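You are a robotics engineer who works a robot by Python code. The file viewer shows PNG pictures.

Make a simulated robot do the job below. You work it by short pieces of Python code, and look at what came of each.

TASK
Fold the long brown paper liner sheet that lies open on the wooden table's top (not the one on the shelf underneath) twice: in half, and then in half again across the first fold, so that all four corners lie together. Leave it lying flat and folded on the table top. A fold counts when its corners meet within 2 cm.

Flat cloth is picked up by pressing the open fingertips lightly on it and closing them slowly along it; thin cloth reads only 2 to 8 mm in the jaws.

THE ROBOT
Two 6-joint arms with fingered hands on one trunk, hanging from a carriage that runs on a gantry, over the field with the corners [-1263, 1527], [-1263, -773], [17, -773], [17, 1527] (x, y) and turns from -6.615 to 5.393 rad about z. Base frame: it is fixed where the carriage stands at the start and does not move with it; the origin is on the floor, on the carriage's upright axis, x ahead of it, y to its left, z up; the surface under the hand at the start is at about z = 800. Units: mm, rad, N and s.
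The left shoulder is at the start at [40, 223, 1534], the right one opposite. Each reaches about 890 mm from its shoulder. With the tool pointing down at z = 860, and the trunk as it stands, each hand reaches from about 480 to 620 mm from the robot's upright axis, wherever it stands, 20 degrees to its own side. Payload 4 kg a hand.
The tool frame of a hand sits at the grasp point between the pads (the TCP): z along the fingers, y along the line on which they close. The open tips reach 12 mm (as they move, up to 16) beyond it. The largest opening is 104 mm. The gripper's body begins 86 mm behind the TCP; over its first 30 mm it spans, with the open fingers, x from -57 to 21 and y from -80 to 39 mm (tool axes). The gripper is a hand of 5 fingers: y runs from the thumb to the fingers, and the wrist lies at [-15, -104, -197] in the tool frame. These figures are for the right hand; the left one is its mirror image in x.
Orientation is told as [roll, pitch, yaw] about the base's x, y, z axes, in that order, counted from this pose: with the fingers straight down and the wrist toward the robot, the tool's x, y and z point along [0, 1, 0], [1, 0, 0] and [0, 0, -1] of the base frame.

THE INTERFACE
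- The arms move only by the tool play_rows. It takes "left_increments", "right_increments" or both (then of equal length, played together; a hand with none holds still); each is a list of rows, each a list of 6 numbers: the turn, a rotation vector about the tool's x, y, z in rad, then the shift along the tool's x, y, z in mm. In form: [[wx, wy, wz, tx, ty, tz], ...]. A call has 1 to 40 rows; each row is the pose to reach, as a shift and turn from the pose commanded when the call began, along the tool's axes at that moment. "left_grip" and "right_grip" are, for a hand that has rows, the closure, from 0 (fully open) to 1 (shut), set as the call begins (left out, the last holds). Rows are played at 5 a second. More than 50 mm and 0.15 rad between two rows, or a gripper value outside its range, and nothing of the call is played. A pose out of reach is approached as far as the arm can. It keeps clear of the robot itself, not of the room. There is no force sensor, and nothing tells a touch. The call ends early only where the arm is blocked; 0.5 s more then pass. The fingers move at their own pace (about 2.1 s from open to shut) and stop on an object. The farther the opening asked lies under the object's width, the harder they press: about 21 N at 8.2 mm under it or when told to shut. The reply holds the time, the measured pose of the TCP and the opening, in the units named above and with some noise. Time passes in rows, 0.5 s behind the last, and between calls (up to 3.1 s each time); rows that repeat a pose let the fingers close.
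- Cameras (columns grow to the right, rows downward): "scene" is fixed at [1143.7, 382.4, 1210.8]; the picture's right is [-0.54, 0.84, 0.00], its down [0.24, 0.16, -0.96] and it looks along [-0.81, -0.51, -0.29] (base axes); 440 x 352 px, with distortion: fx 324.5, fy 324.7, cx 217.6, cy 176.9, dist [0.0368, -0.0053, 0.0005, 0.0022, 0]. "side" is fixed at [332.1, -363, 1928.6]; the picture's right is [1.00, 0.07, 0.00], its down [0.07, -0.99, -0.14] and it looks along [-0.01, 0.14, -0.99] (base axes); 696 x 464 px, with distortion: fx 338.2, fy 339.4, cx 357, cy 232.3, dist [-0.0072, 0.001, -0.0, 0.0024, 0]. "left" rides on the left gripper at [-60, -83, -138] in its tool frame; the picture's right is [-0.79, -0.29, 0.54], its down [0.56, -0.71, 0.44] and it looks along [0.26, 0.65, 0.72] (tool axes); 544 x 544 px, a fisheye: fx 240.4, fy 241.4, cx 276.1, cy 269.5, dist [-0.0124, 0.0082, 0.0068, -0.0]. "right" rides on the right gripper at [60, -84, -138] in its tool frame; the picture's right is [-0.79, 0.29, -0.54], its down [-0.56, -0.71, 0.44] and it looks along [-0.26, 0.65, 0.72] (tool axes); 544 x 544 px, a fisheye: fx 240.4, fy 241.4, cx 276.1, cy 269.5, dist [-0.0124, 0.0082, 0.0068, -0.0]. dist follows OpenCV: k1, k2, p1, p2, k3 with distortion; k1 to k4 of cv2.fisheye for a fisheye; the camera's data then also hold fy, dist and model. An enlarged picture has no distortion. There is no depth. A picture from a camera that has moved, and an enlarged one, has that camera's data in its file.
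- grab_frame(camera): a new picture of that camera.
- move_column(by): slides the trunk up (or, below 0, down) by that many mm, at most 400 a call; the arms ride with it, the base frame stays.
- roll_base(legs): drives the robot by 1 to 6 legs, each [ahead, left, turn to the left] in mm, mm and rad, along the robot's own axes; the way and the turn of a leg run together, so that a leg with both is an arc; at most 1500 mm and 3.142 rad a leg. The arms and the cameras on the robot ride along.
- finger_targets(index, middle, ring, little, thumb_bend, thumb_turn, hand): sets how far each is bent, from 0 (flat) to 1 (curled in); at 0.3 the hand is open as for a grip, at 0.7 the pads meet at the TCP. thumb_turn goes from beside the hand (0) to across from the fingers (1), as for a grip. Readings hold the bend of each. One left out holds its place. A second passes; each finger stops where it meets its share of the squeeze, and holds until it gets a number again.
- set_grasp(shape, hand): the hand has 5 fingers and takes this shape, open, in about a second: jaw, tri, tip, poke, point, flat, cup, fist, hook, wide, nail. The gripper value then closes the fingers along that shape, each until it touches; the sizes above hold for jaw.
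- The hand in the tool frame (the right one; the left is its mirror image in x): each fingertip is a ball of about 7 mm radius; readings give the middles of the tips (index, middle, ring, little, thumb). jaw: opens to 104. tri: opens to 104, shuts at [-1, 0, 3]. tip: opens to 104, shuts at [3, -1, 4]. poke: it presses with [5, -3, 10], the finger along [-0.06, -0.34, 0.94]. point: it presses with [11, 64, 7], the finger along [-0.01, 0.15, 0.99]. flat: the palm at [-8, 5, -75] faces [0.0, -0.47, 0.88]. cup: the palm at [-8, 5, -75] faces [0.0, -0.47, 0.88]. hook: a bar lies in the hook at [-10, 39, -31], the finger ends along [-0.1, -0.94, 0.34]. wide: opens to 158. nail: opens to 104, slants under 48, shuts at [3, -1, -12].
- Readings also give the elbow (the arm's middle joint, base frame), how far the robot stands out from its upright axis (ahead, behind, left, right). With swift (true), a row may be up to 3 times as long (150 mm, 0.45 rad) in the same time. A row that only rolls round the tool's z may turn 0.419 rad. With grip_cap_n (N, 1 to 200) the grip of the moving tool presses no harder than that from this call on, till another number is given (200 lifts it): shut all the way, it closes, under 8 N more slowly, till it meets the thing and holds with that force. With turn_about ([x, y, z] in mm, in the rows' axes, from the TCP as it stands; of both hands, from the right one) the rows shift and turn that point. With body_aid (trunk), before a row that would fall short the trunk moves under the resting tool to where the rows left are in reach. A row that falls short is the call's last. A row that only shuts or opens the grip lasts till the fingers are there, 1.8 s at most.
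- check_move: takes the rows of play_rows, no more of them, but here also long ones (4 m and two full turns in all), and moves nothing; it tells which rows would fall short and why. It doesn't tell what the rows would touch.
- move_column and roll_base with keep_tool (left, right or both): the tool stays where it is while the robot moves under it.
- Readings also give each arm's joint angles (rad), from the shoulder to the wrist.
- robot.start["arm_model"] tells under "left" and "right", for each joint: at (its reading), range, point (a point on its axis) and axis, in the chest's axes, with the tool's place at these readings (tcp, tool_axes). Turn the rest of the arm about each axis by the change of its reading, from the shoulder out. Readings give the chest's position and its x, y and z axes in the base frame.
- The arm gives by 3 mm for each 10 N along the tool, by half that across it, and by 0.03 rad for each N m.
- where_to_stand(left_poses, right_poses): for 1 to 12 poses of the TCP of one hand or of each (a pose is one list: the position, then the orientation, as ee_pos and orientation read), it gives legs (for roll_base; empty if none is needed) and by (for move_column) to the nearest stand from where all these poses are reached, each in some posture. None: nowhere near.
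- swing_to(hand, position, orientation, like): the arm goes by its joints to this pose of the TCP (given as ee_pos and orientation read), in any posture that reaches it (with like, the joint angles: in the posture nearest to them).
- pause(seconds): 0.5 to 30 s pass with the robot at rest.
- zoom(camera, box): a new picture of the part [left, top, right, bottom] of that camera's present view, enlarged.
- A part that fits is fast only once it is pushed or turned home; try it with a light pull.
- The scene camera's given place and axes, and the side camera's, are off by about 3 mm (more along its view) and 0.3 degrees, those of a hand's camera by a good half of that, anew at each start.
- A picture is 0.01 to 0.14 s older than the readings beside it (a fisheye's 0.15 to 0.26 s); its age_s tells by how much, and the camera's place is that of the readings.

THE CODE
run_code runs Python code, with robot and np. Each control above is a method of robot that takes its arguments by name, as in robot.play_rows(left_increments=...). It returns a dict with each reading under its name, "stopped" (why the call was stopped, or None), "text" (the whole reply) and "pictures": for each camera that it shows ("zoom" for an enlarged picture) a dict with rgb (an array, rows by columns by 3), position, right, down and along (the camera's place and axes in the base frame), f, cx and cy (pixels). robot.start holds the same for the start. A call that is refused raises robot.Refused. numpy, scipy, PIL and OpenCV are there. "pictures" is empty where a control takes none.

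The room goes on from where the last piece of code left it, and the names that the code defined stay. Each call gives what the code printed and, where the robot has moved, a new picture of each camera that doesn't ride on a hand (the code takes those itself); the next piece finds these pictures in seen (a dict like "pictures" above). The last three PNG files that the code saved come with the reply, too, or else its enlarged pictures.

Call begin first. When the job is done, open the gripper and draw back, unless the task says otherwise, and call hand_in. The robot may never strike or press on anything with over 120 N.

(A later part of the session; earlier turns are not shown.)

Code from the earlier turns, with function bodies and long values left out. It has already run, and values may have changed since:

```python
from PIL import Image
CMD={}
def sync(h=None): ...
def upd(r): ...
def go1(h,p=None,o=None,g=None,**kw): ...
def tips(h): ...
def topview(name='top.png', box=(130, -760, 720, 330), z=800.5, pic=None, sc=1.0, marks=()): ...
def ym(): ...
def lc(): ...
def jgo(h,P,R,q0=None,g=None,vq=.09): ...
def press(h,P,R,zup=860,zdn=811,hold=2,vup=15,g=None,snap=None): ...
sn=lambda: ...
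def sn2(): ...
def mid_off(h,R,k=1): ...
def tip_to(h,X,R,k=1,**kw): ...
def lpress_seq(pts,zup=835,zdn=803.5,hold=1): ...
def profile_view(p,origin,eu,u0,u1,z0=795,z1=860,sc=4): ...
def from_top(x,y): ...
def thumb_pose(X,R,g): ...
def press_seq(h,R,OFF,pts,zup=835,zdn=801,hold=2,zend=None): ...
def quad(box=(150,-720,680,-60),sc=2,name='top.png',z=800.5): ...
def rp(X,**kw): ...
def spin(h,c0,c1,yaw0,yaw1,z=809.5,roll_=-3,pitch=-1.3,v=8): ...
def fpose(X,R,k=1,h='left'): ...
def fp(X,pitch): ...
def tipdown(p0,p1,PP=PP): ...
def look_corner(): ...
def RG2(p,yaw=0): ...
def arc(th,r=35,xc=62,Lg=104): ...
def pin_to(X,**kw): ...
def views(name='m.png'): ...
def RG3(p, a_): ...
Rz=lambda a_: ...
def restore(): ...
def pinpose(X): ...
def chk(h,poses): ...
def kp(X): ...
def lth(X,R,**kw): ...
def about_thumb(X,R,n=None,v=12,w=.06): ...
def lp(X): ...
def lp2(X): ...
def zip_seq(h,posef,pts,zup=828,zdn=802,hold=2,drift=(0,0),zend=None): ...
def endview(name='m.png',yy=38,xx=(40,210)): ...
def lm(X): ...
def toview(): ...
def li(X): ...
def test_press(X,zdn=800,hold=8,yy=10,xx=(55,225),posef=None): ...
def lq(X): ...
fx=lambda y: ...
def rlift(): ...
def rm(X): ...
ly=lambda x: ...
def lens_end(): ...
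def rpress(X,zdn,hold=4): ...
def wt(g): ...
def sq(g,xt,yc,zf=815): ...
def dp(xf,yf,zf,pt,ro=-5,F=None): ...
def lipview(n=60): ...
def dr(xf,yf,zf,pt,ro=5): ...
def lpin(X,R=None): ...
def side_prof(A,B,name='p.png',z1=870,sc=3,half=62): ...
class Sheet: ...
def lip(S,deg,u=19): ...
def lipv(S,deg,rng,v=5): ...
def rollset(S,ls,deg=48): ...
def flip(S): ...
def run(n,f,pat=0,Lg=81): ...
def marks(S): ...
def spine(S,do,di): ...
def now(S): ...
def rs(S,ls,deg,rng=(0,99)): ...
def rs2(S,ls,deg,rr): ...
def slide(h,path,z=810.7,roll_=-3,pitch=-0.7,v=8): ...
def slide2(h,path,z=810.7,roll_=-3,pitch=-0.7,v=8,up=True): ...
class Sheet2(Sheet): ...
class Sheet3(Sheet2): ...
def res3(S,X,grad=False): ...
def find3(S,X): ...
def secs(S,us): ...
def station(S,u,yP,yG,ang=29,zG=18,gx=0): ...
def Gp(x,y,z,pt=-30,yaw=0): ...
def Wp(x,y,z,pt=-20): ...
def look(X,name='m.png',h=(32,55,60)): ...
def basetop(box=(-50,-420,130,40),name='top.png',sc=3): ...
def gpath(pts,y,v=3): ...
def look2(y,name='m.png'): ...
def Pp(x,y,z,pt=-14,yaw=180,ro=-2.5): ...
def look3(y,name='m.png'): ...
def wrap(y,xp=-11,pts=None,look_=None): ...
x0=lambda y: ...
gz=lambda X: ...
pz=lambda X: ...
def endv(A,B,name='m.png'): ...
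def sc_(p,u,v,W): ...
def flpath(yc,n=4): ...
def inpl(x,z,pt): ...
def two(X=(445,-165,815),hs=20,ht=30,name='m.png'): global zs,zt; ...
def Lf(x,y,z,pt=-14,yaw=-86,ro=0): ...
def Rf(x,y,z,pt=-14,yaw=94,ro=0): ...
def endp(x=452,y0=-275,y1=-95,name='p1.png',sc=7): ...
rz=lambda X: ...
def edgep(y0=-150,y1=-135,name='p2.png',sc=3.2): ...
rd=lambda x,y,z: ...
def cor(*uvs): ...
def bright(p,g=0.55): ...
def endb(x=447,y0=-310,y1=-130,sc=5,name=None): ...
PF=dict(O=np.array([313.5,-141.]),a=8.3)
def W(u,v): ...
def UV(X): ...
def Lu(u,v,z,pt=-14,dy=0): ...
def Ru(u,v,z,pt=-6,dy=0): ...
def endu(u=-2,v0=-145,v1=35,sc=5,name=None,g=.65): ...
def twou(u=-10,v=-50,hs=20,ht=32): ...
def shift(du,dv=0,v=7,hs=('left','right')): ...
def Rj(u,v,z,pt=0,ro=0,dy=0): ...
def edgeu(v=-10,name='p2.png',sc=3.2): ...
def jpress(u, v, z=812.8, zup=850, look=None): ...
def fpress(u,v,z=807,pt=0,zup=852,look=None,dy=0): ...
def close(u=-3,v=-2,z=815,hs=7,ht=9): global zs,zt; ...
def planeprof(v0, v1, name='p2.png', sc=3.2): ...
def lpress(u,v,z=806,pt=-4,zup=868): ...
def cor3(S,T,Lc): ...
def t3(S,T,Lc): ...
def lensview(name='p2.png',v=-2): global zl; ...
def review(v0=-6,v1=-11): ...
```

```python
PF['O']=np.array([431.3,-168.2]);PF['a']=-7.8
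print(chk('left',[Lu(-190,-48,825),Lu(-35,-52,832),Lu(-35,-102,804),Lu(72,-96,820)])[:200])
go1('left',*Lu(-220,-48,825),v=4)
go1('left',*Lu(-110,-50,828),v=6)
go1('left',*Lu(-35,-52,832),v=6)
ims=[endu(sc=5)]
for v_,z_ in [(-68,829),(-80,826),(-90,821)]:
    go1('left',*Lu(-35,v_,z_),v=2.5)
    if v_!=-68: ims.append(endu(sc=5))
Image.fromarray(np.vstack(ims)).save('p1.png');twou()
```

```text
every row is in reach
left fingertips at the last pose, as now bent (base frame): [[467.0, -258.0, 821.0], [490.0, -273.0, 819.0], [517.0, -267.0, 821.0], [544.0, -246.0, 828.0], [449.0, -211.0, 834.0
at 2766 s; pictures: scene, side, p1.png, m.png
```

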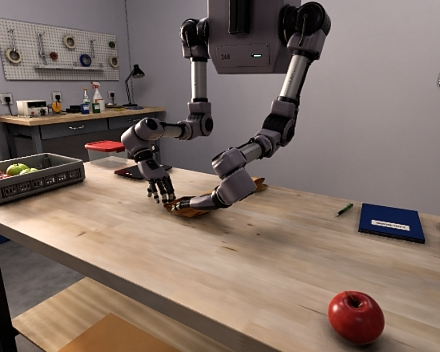

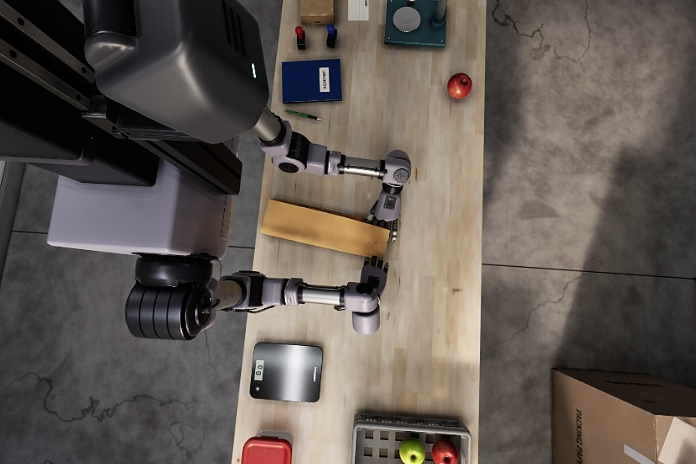

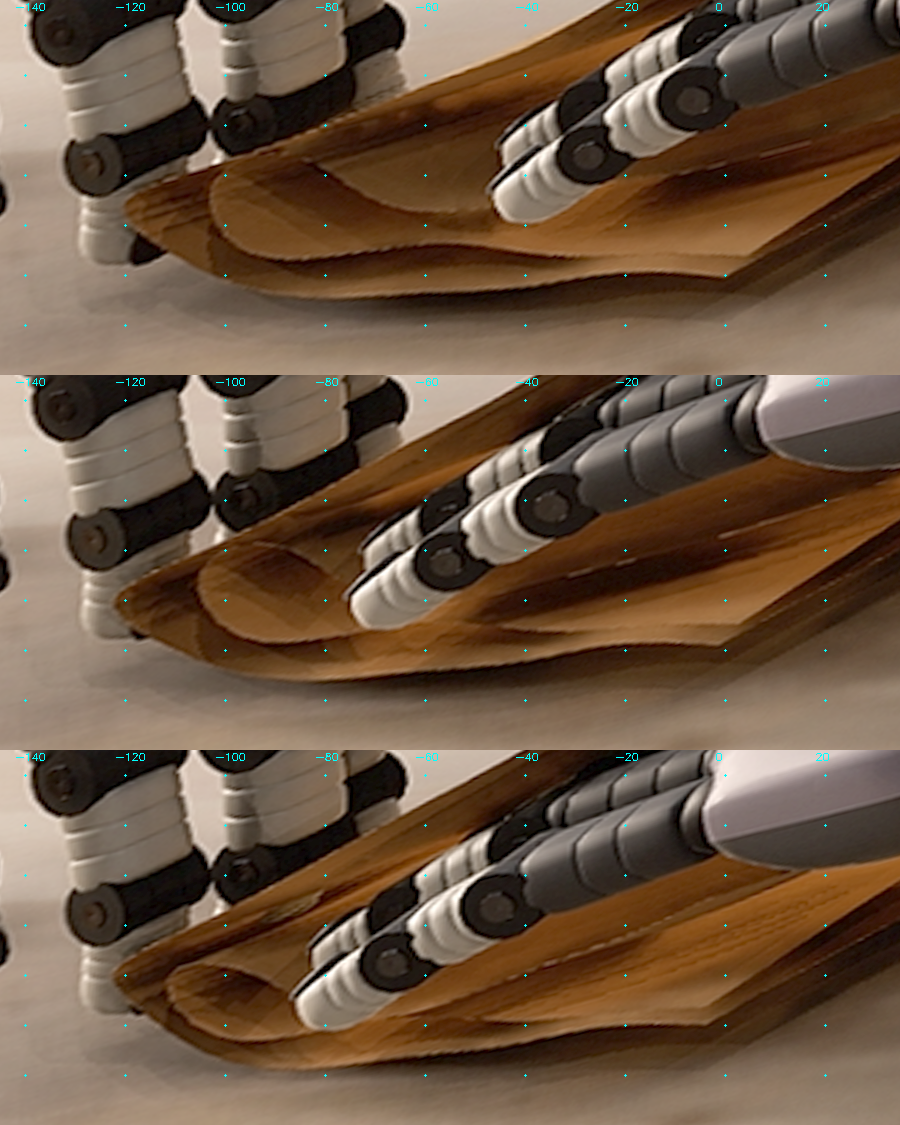

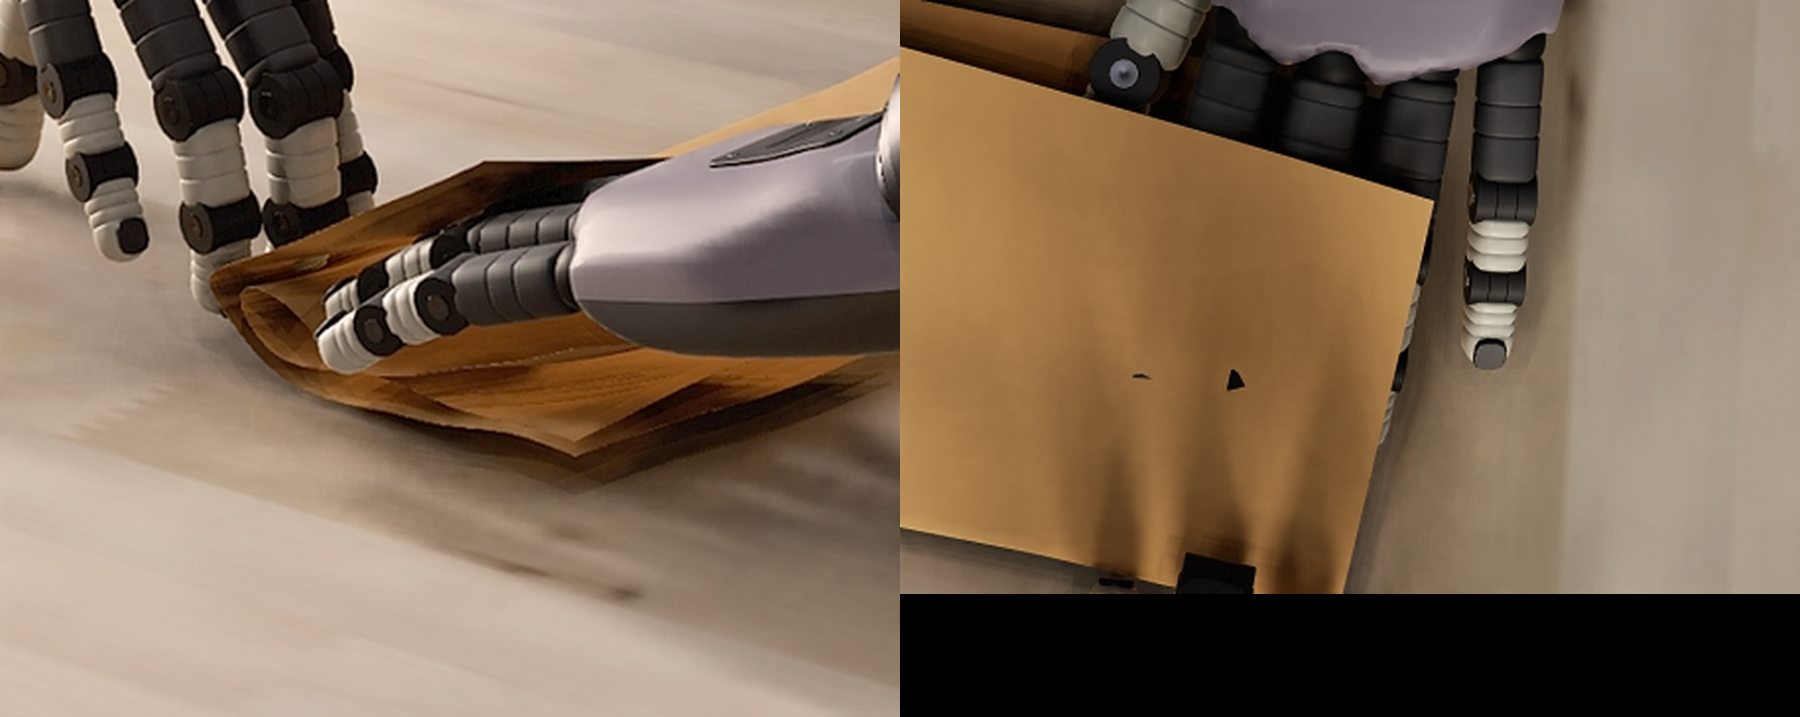

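```python
ims=[]
for v_,z_ in [(-97,815),(-101,809),(-103,804),(-102,812),(-97,819)]:
    go1('left',*Lu(-35,v_,z_),v=2)
    if z_ in (809,804,819): ims.append(endu(sc=5))
Image.fromarray(np.vstack(ims)).save('p1.png');twou()
```

```text
at 2773 s; pictures: scene, side, p1.png, m.png
```

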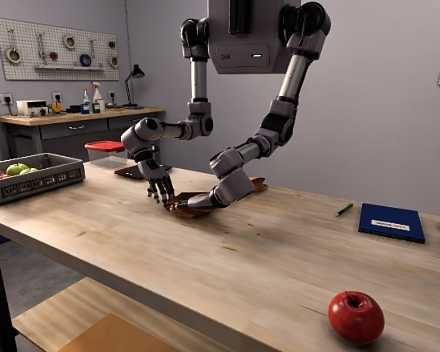

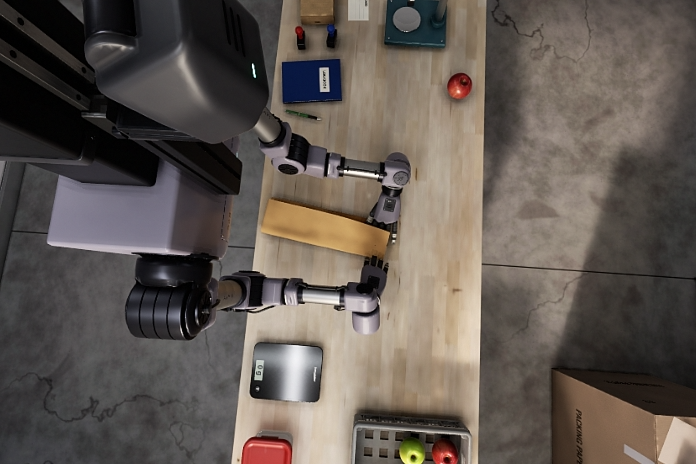

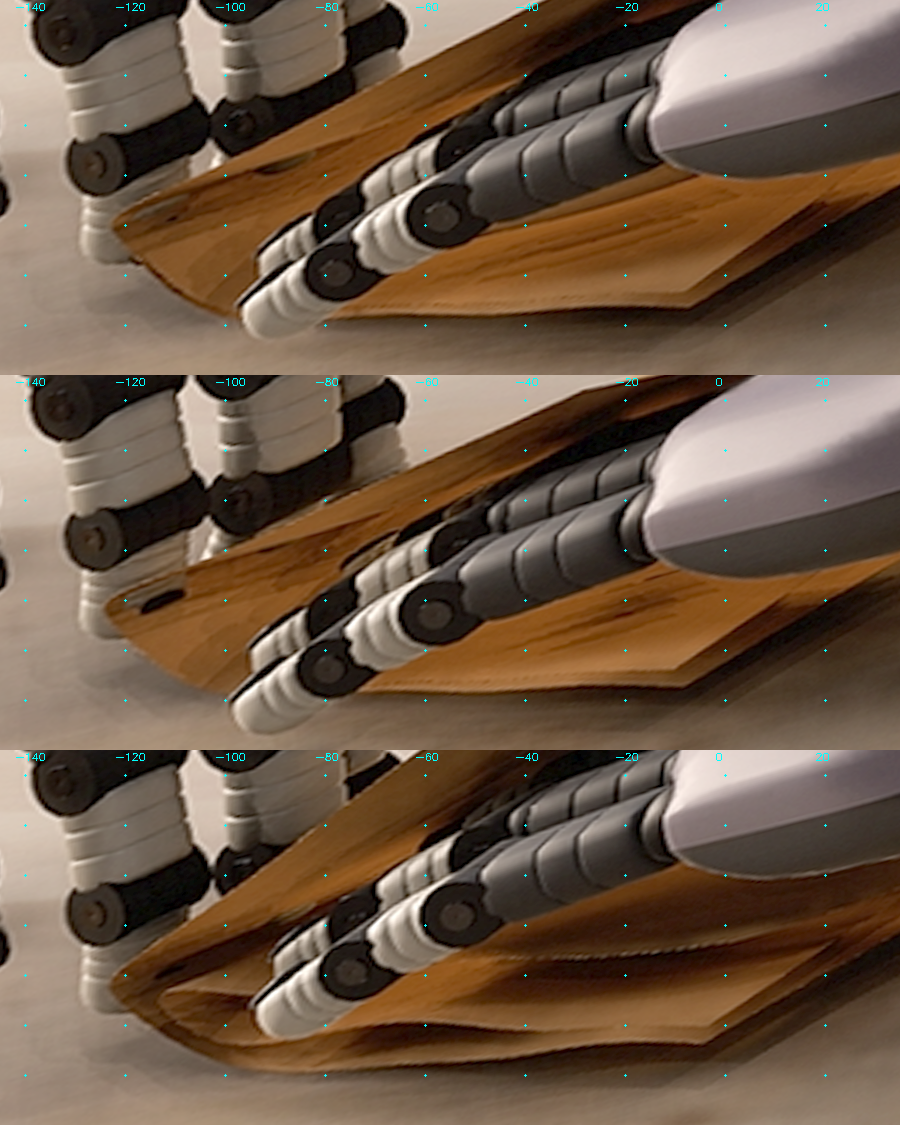

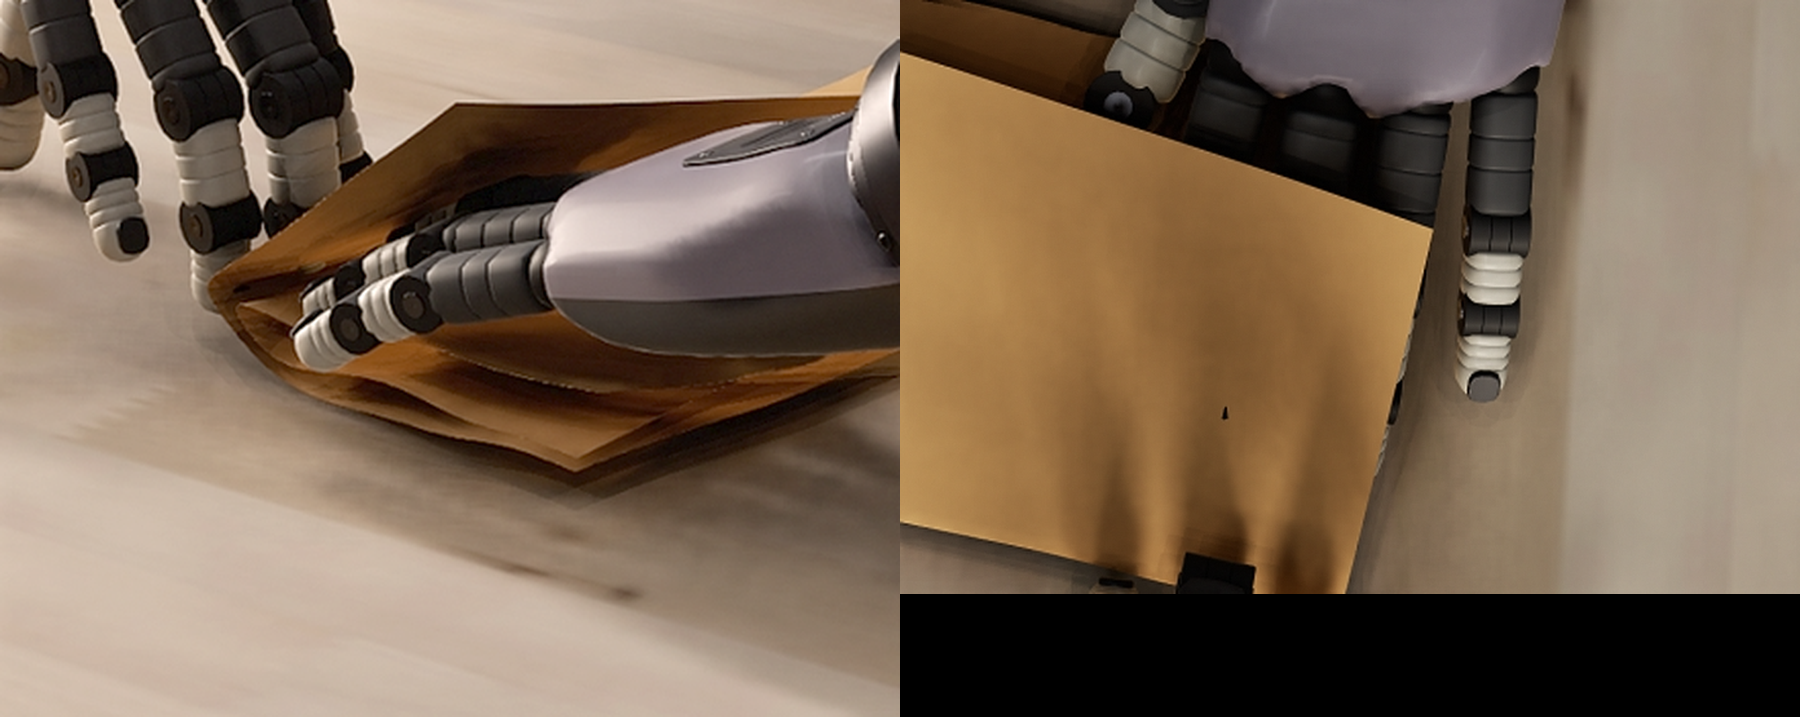

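```python
shift(0,-4,v=1.5,hs=('right',))
go1('left',*Lu(5,-97,819),v=4)
go1('left',*Lu(40,-97,819),v=4)
go1('left',*Lu(72,-97,820),v=4)
go1('left',*Lu(72,-80,870),v=12)
go1('left',*Lu(-60,200,930),v=30)
p,R=CMD['right'];d=np.r_[W(0,-14)-W(0,0),0]
go1('right',p+d+[0,0,3],R,v=4)
go1('right',p+d+[0,0,70],R,v=15)
upd(robot.set_grasp(shape='flat',hand='right'));sync()
go1('right',*Ru(-30,-135,885,pt=0),v=20,w=.08)
endu(sc=7,name='p1.png');close();planeprof(-5,-14);
```

```text
at 2790 s; pictures: scene, side, p1.png, m.png, p2.png
```

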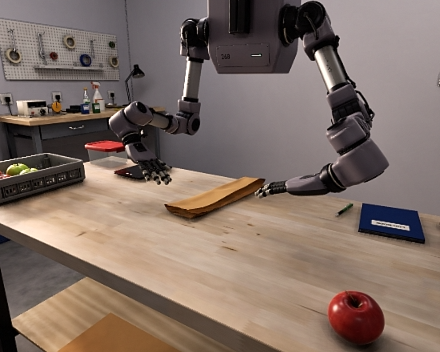

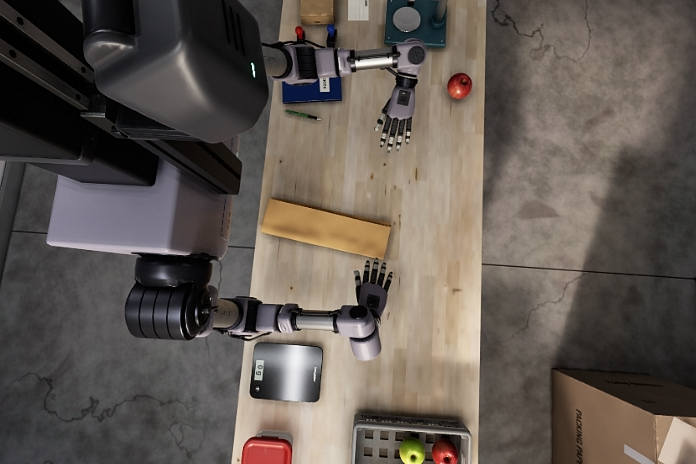

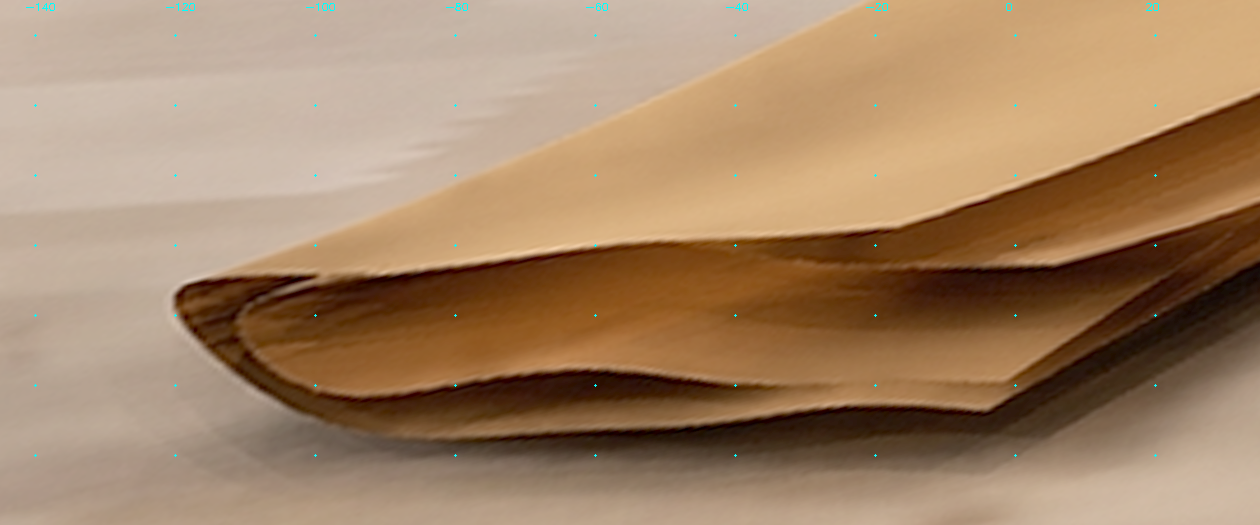

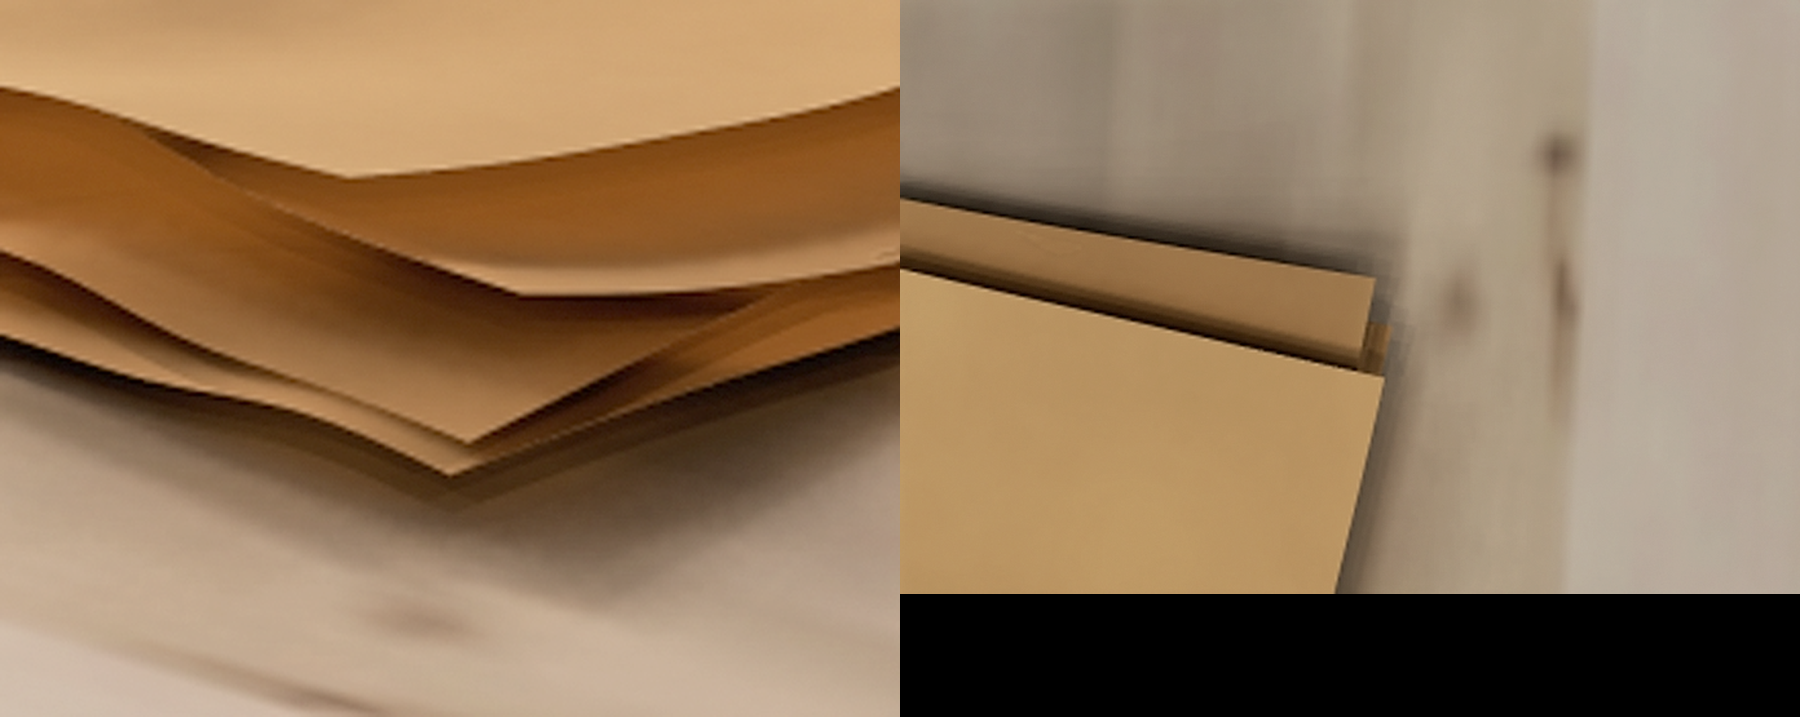

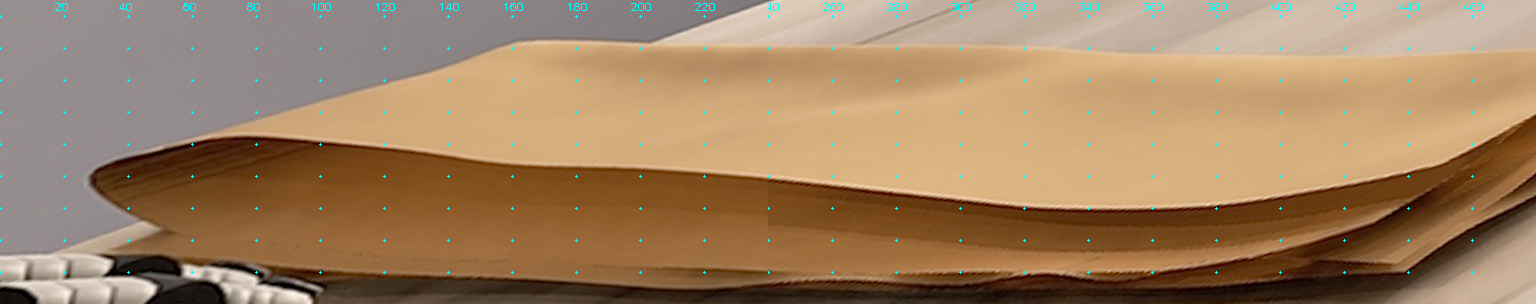

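```python
o=cor(((349,178),(1385,377)),((522,295),(1374,279)),((470,441),(1378,322)),((451,475),(1389,327)))
PF['O']=o[3][:2].copy();PF['a']=-8.1
im=fpress(-30,-70,z=807,pt=0,zup=858,look=lambda:endu(sc=5))
go1('right',*Ru(-30,-135,885,pt=0),v=20,w=.08)
go1('left',*Lu(-200,150,940),v=35)
Image.fromarray(np.vstack([im,endu(sc=5)])).save('p1.png');close();planeprof(-5,-10);
```

```text
[ 430.  -182.7  833.9] [0.8 0.8]
[ 428.  -164.7  825.6] [0.9 0.9]
[ 430.3 -169.4  810.8] [0.9 0.9]
[ 432.6 -169.8  808.2] [0.8 0.8]
[[ 0.  19.9 26.6 28.8]
 [19.9  0.  15.7 18.7]
 [26.6 15.7  0.   3.5]
 [28.8 18.7  3.5  0. ]]
[[-53.9, -85.0, 811.9], [-29.8, -73.0, 809.0], [-4.7, -81.1, 813.6]]
at 2800 s; pictures: scene, side, p1.png, m.png, p2.png
```

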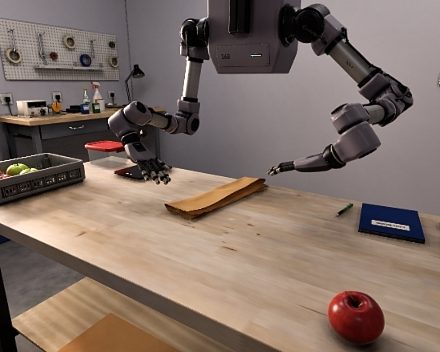

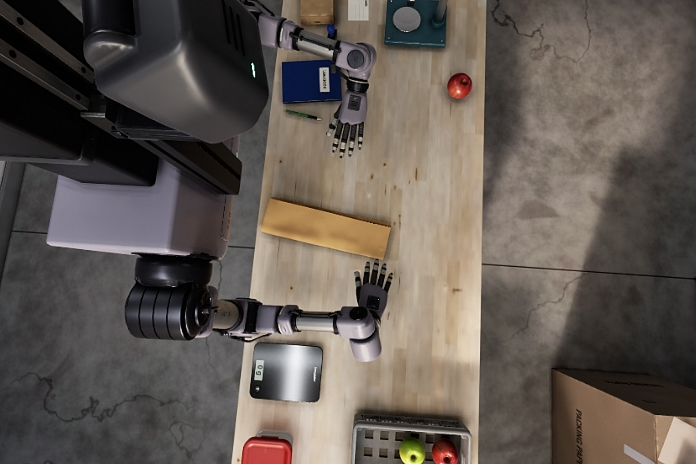

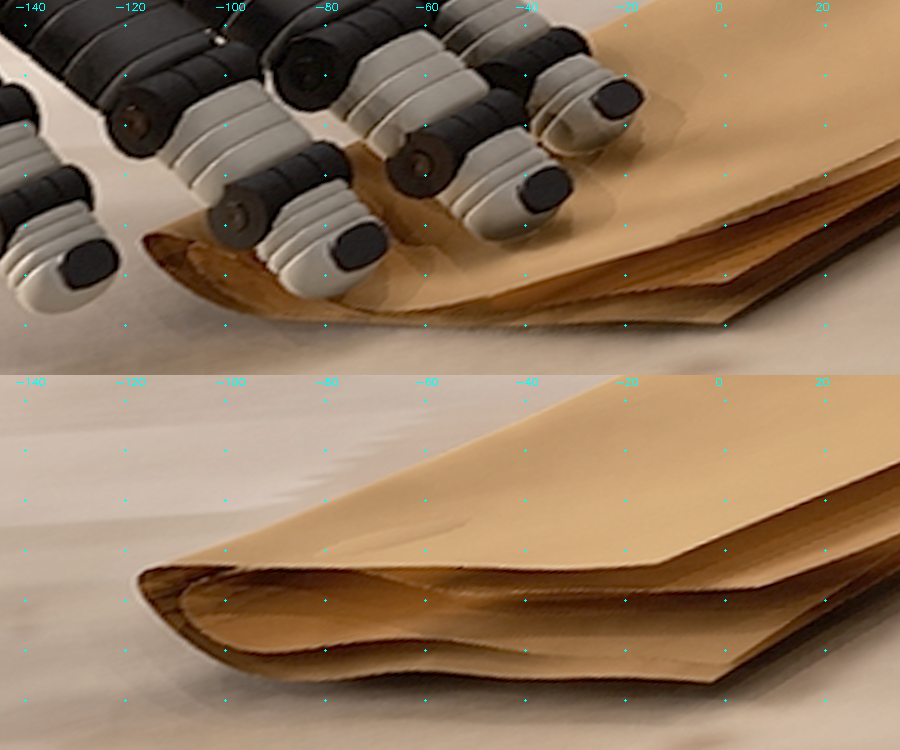

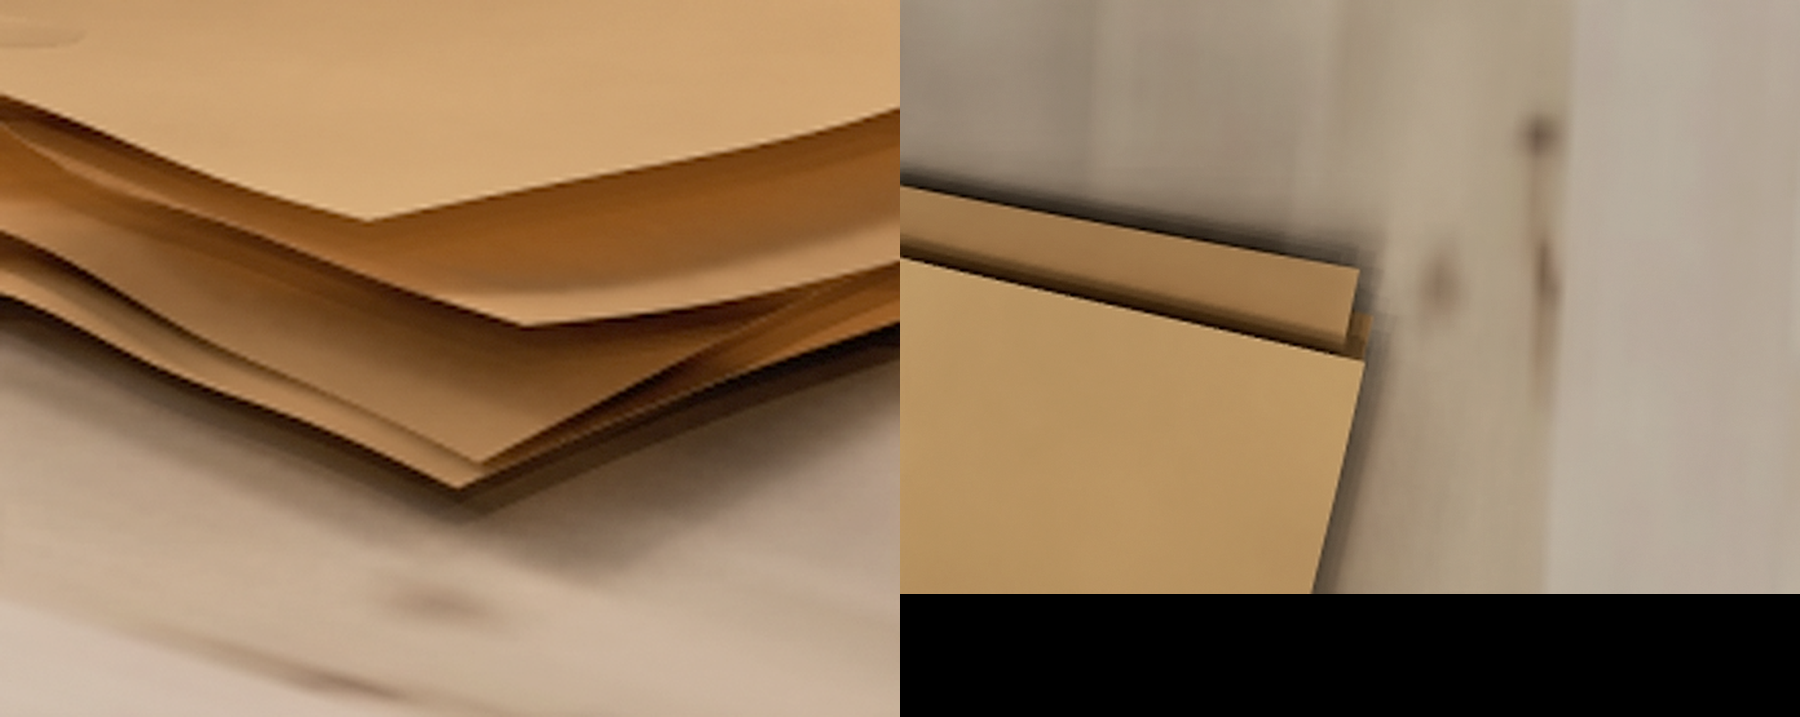

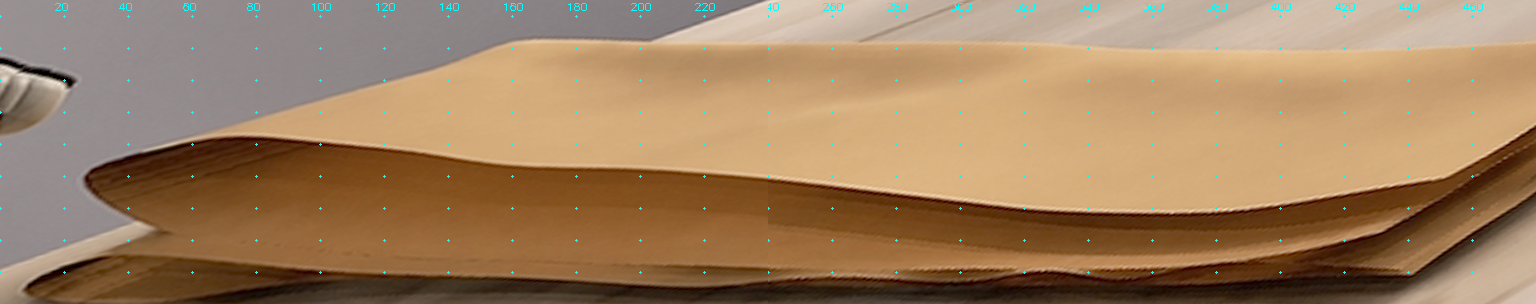

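```python
im=fpress(-27,-71,z=803,pt=0,zup=858,look=lambda:endu(sc=5))
go1('right',*Ru(-30,-135,885,pt=0),v=20,w=.08)
Image.fromarray(np.vstack([im,endu(sc=5)])).save('p1.png');close();planeprof(-5,-10);
```

```text
[[-51.3, -84.3, 809.3], [-27.0, -72.4, 808.0], [-2.1, -82.4, 810.3]]
at 2810 s; pictures: scene, side, p1.png, m.png, p2.png
```

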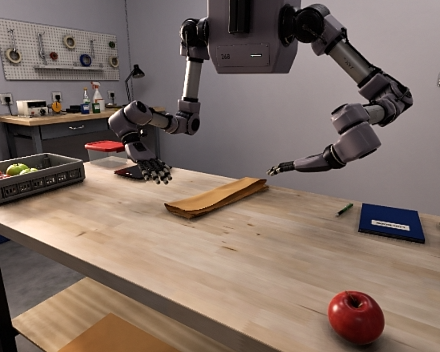

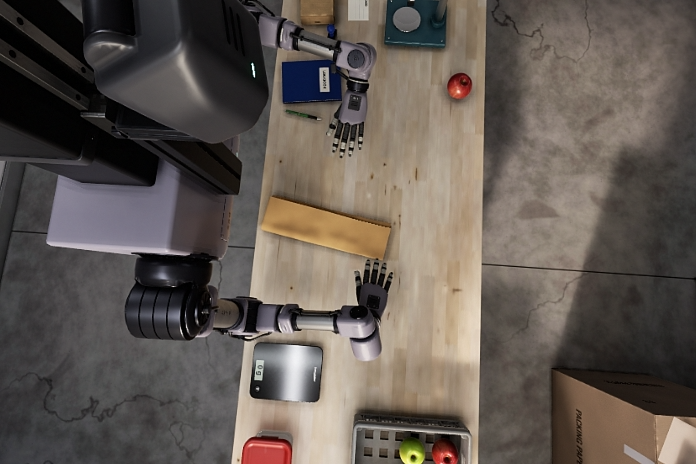

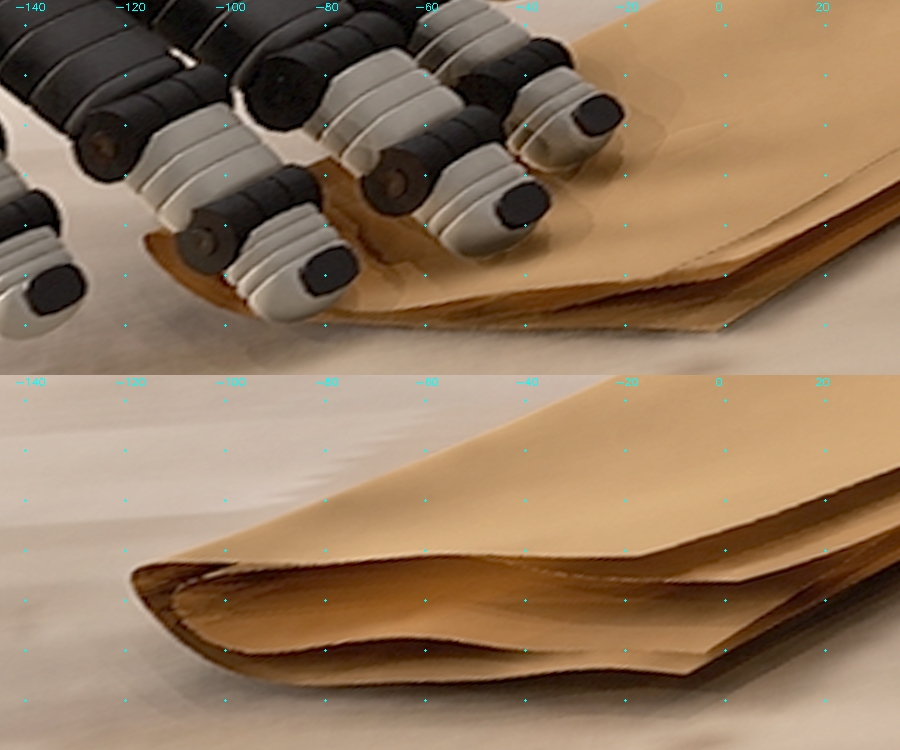

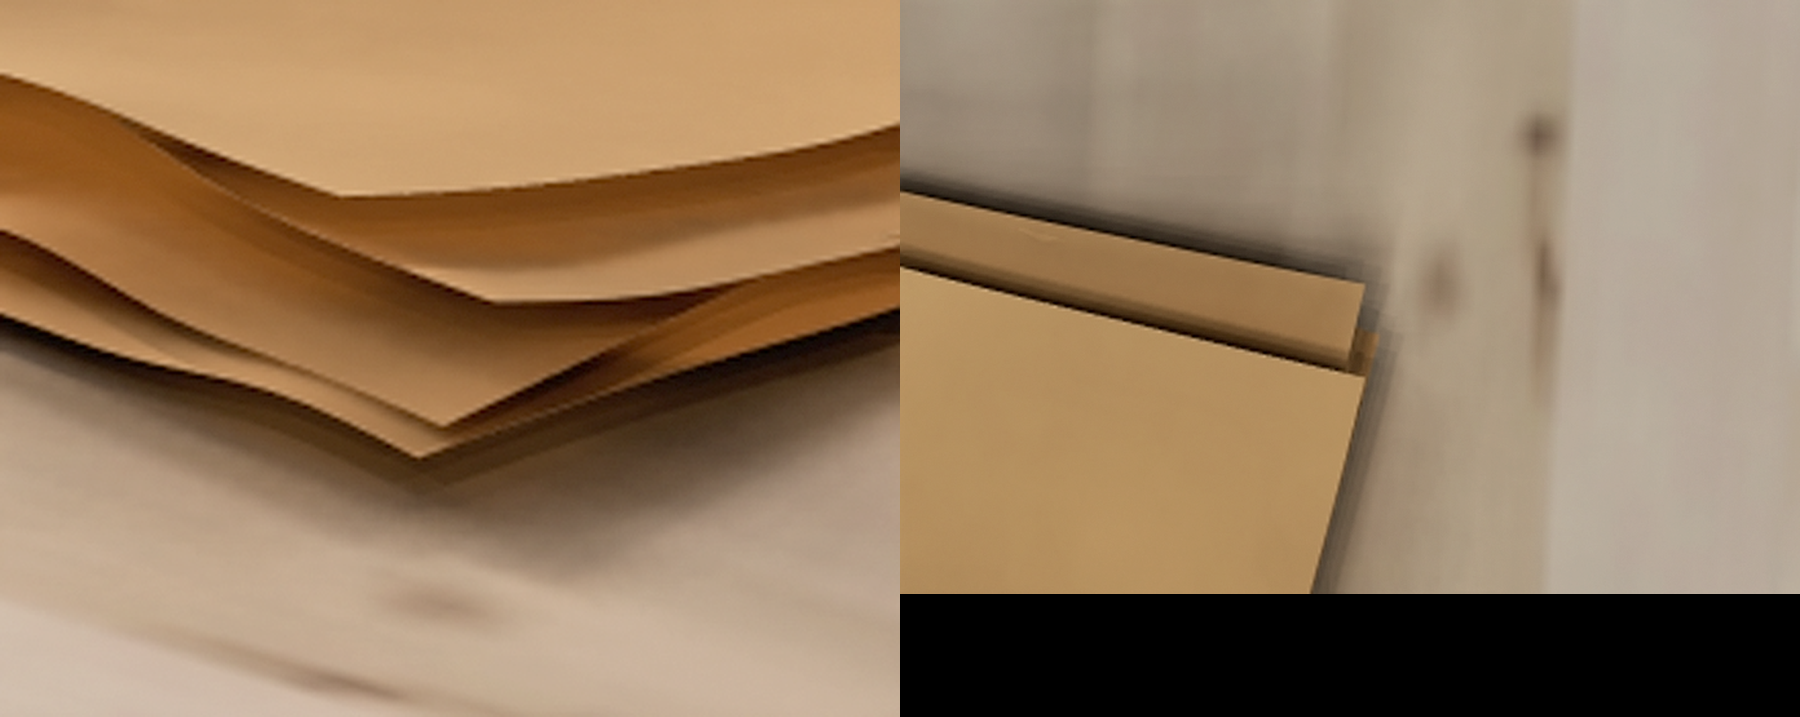

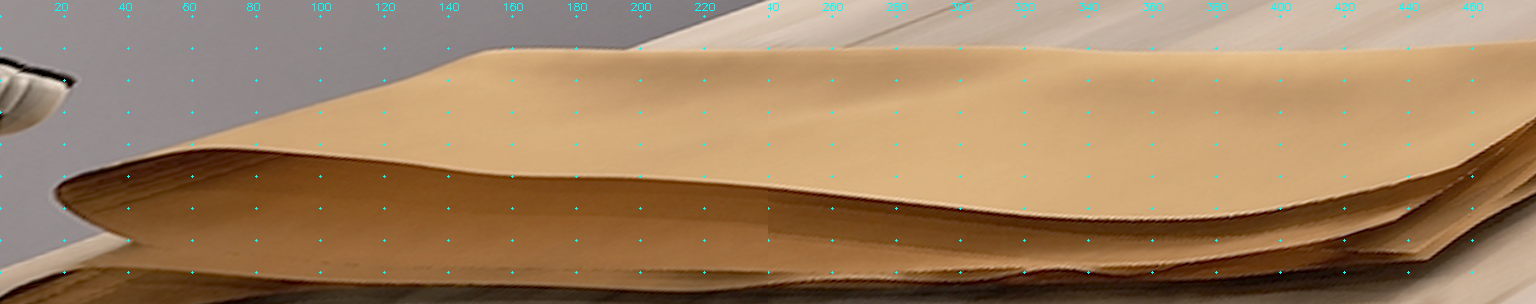

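```python
o=cor(((343,197),(1366,378)),((497,302),(1364,285)),((447,426),(1368,330)),((420,458),(1379,334)))
PF['O']=o[3][:2].copy();PF['a']=-9.3
im=fpress(-14,-68,z=805.5,pt=0,zup=858,look=lambda:endu(sc=5))
go1('right',*Ru(-30,-135,885,pt=0),v=20,w=.08)
Image.fromarray(np.vstack([im,endu(sc=5)])).save('p1.png');close();planeprof(-5,-10);
```

```text
[ 430.3 -185.3  829.8] [0.9 0.9]
[ 429.7 -168.3  823. ] [1. 1.]
[ 431.7 -173.4  810.1] [1.4 1.4]
[ 434.2 -174.   807.8] [0.9 0.9]
[[ 0.  18.3 23.  25. ]
 [18.3  0.  14.  16.9]
 [23.  14.   0.   3.5]
 [25.  16.9  3.5  0. ]]
[[-38.0, -78.9, 813.3], [-13.1, -68.4, 807.7], [11.7, -77.8, 811.8]]
at 2819 s; pictures: scene, side, p1.png, m.png, p2.png
```

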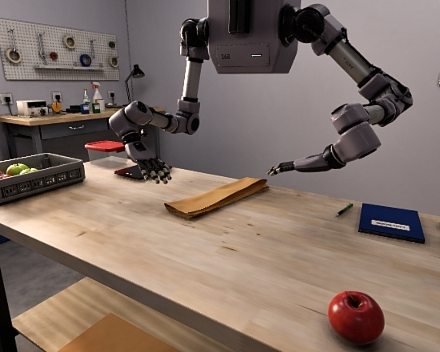

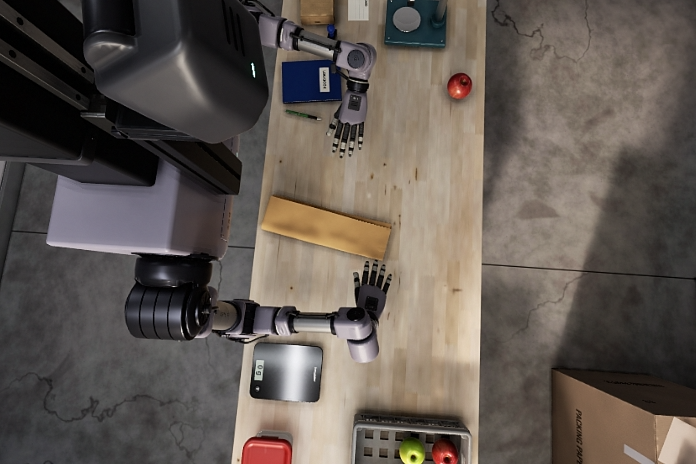

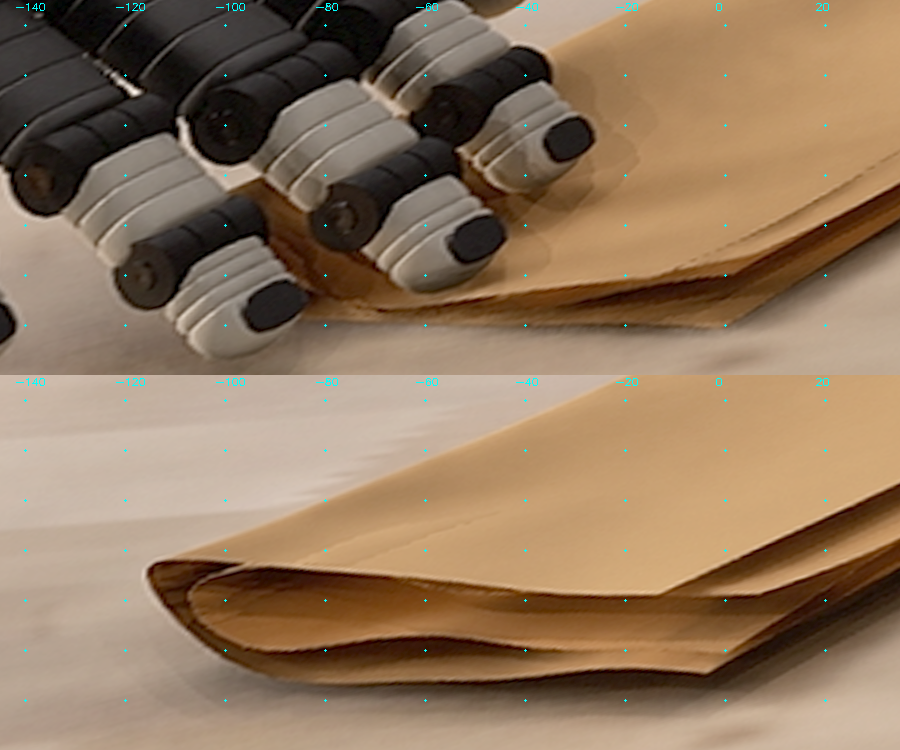

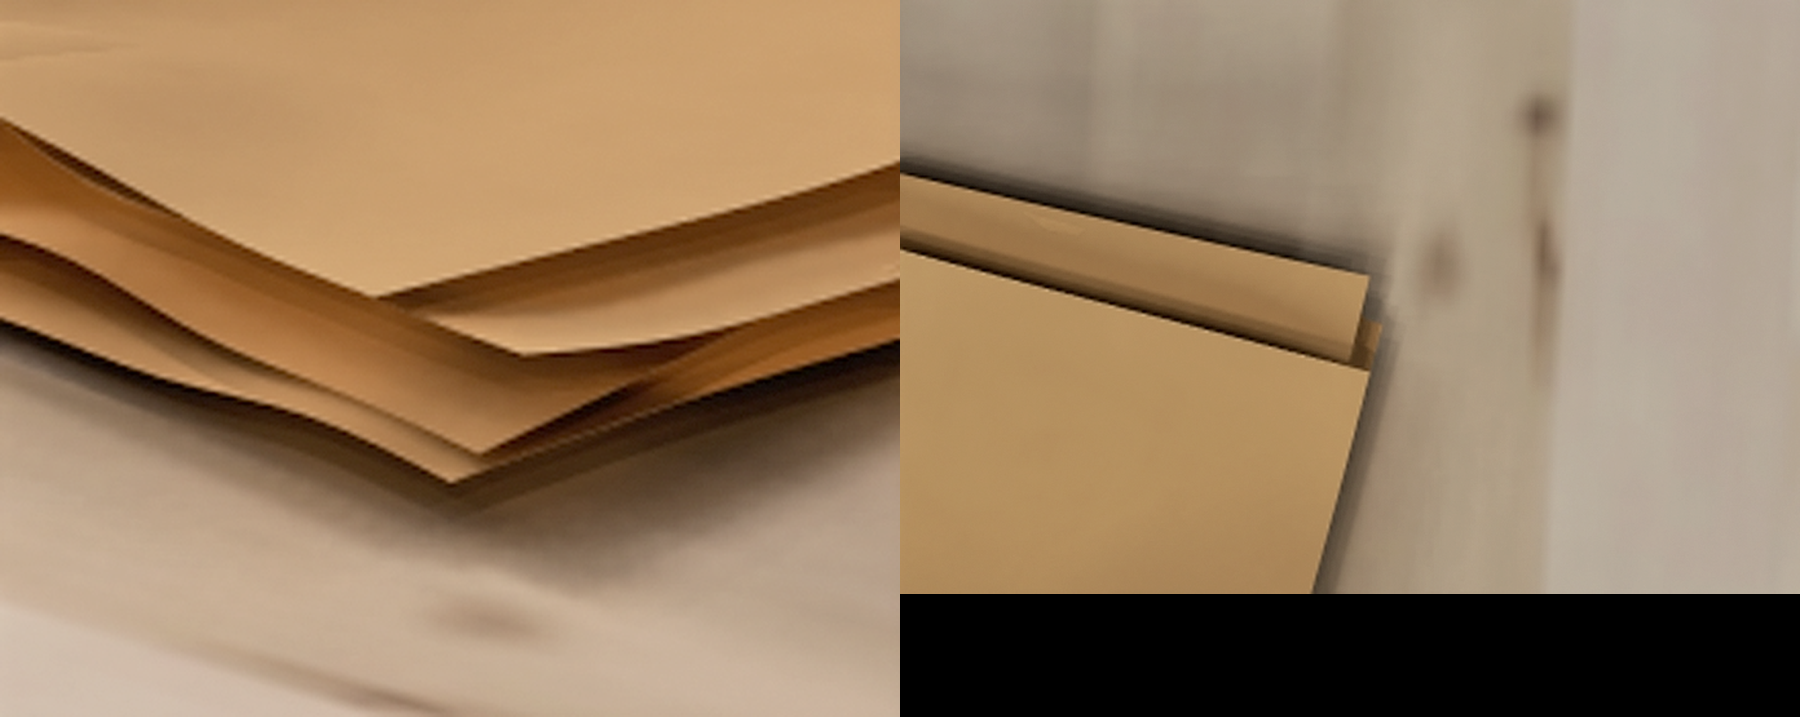

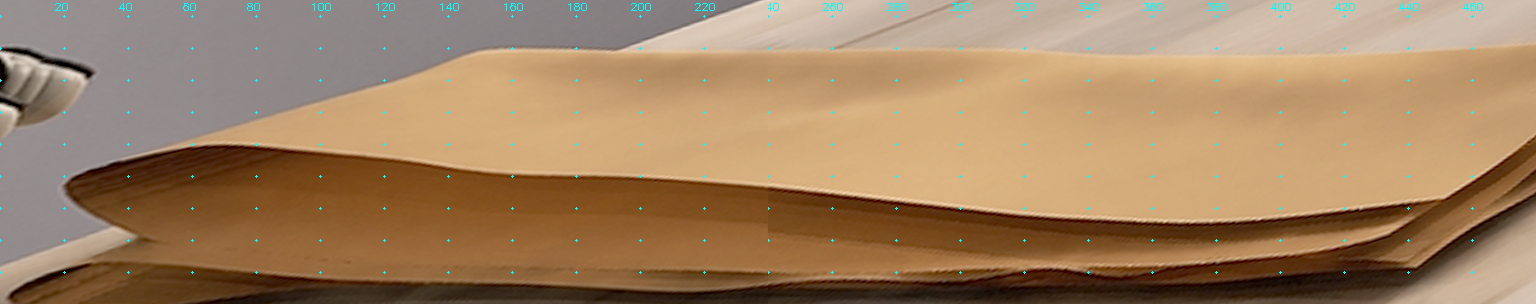

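```python
o=cor(((373,298),(1369,372)),((525,354),(1369,276)),((481,453),(1372,319)),((451,483),(1383,325)))
print(UV(o))
topview('top.png',box=(-40,-330,520,-70),z=835,sc=2.6);endu(sc=7,name='p1.png');
```

```text
[ 431.8 -186.4  821.7] [0.7 0.7]
[ 431.  -169.7  819.7] [0.8 0.8]
[ 432.5 -174.7  809.1] [1.5 1.5]
[ 435.  -175.7  806.9] [0.9 0.9]
[[ 0.  16.9 17.2 18.6]
 [16.9  0.  11.8 14.7]
 [17.2 11.8  0.   3.5]
 [18.6 14.7  3.5  0. ]]
[[ -0.3 -12.6 821.7]
 [ -3.8   3.8 819.7]
 [ -1.5  -0.9 809.1]
 [  1.1  -1.5 806.9]]
at 2819 s; pictures: top.png, p1.png
```

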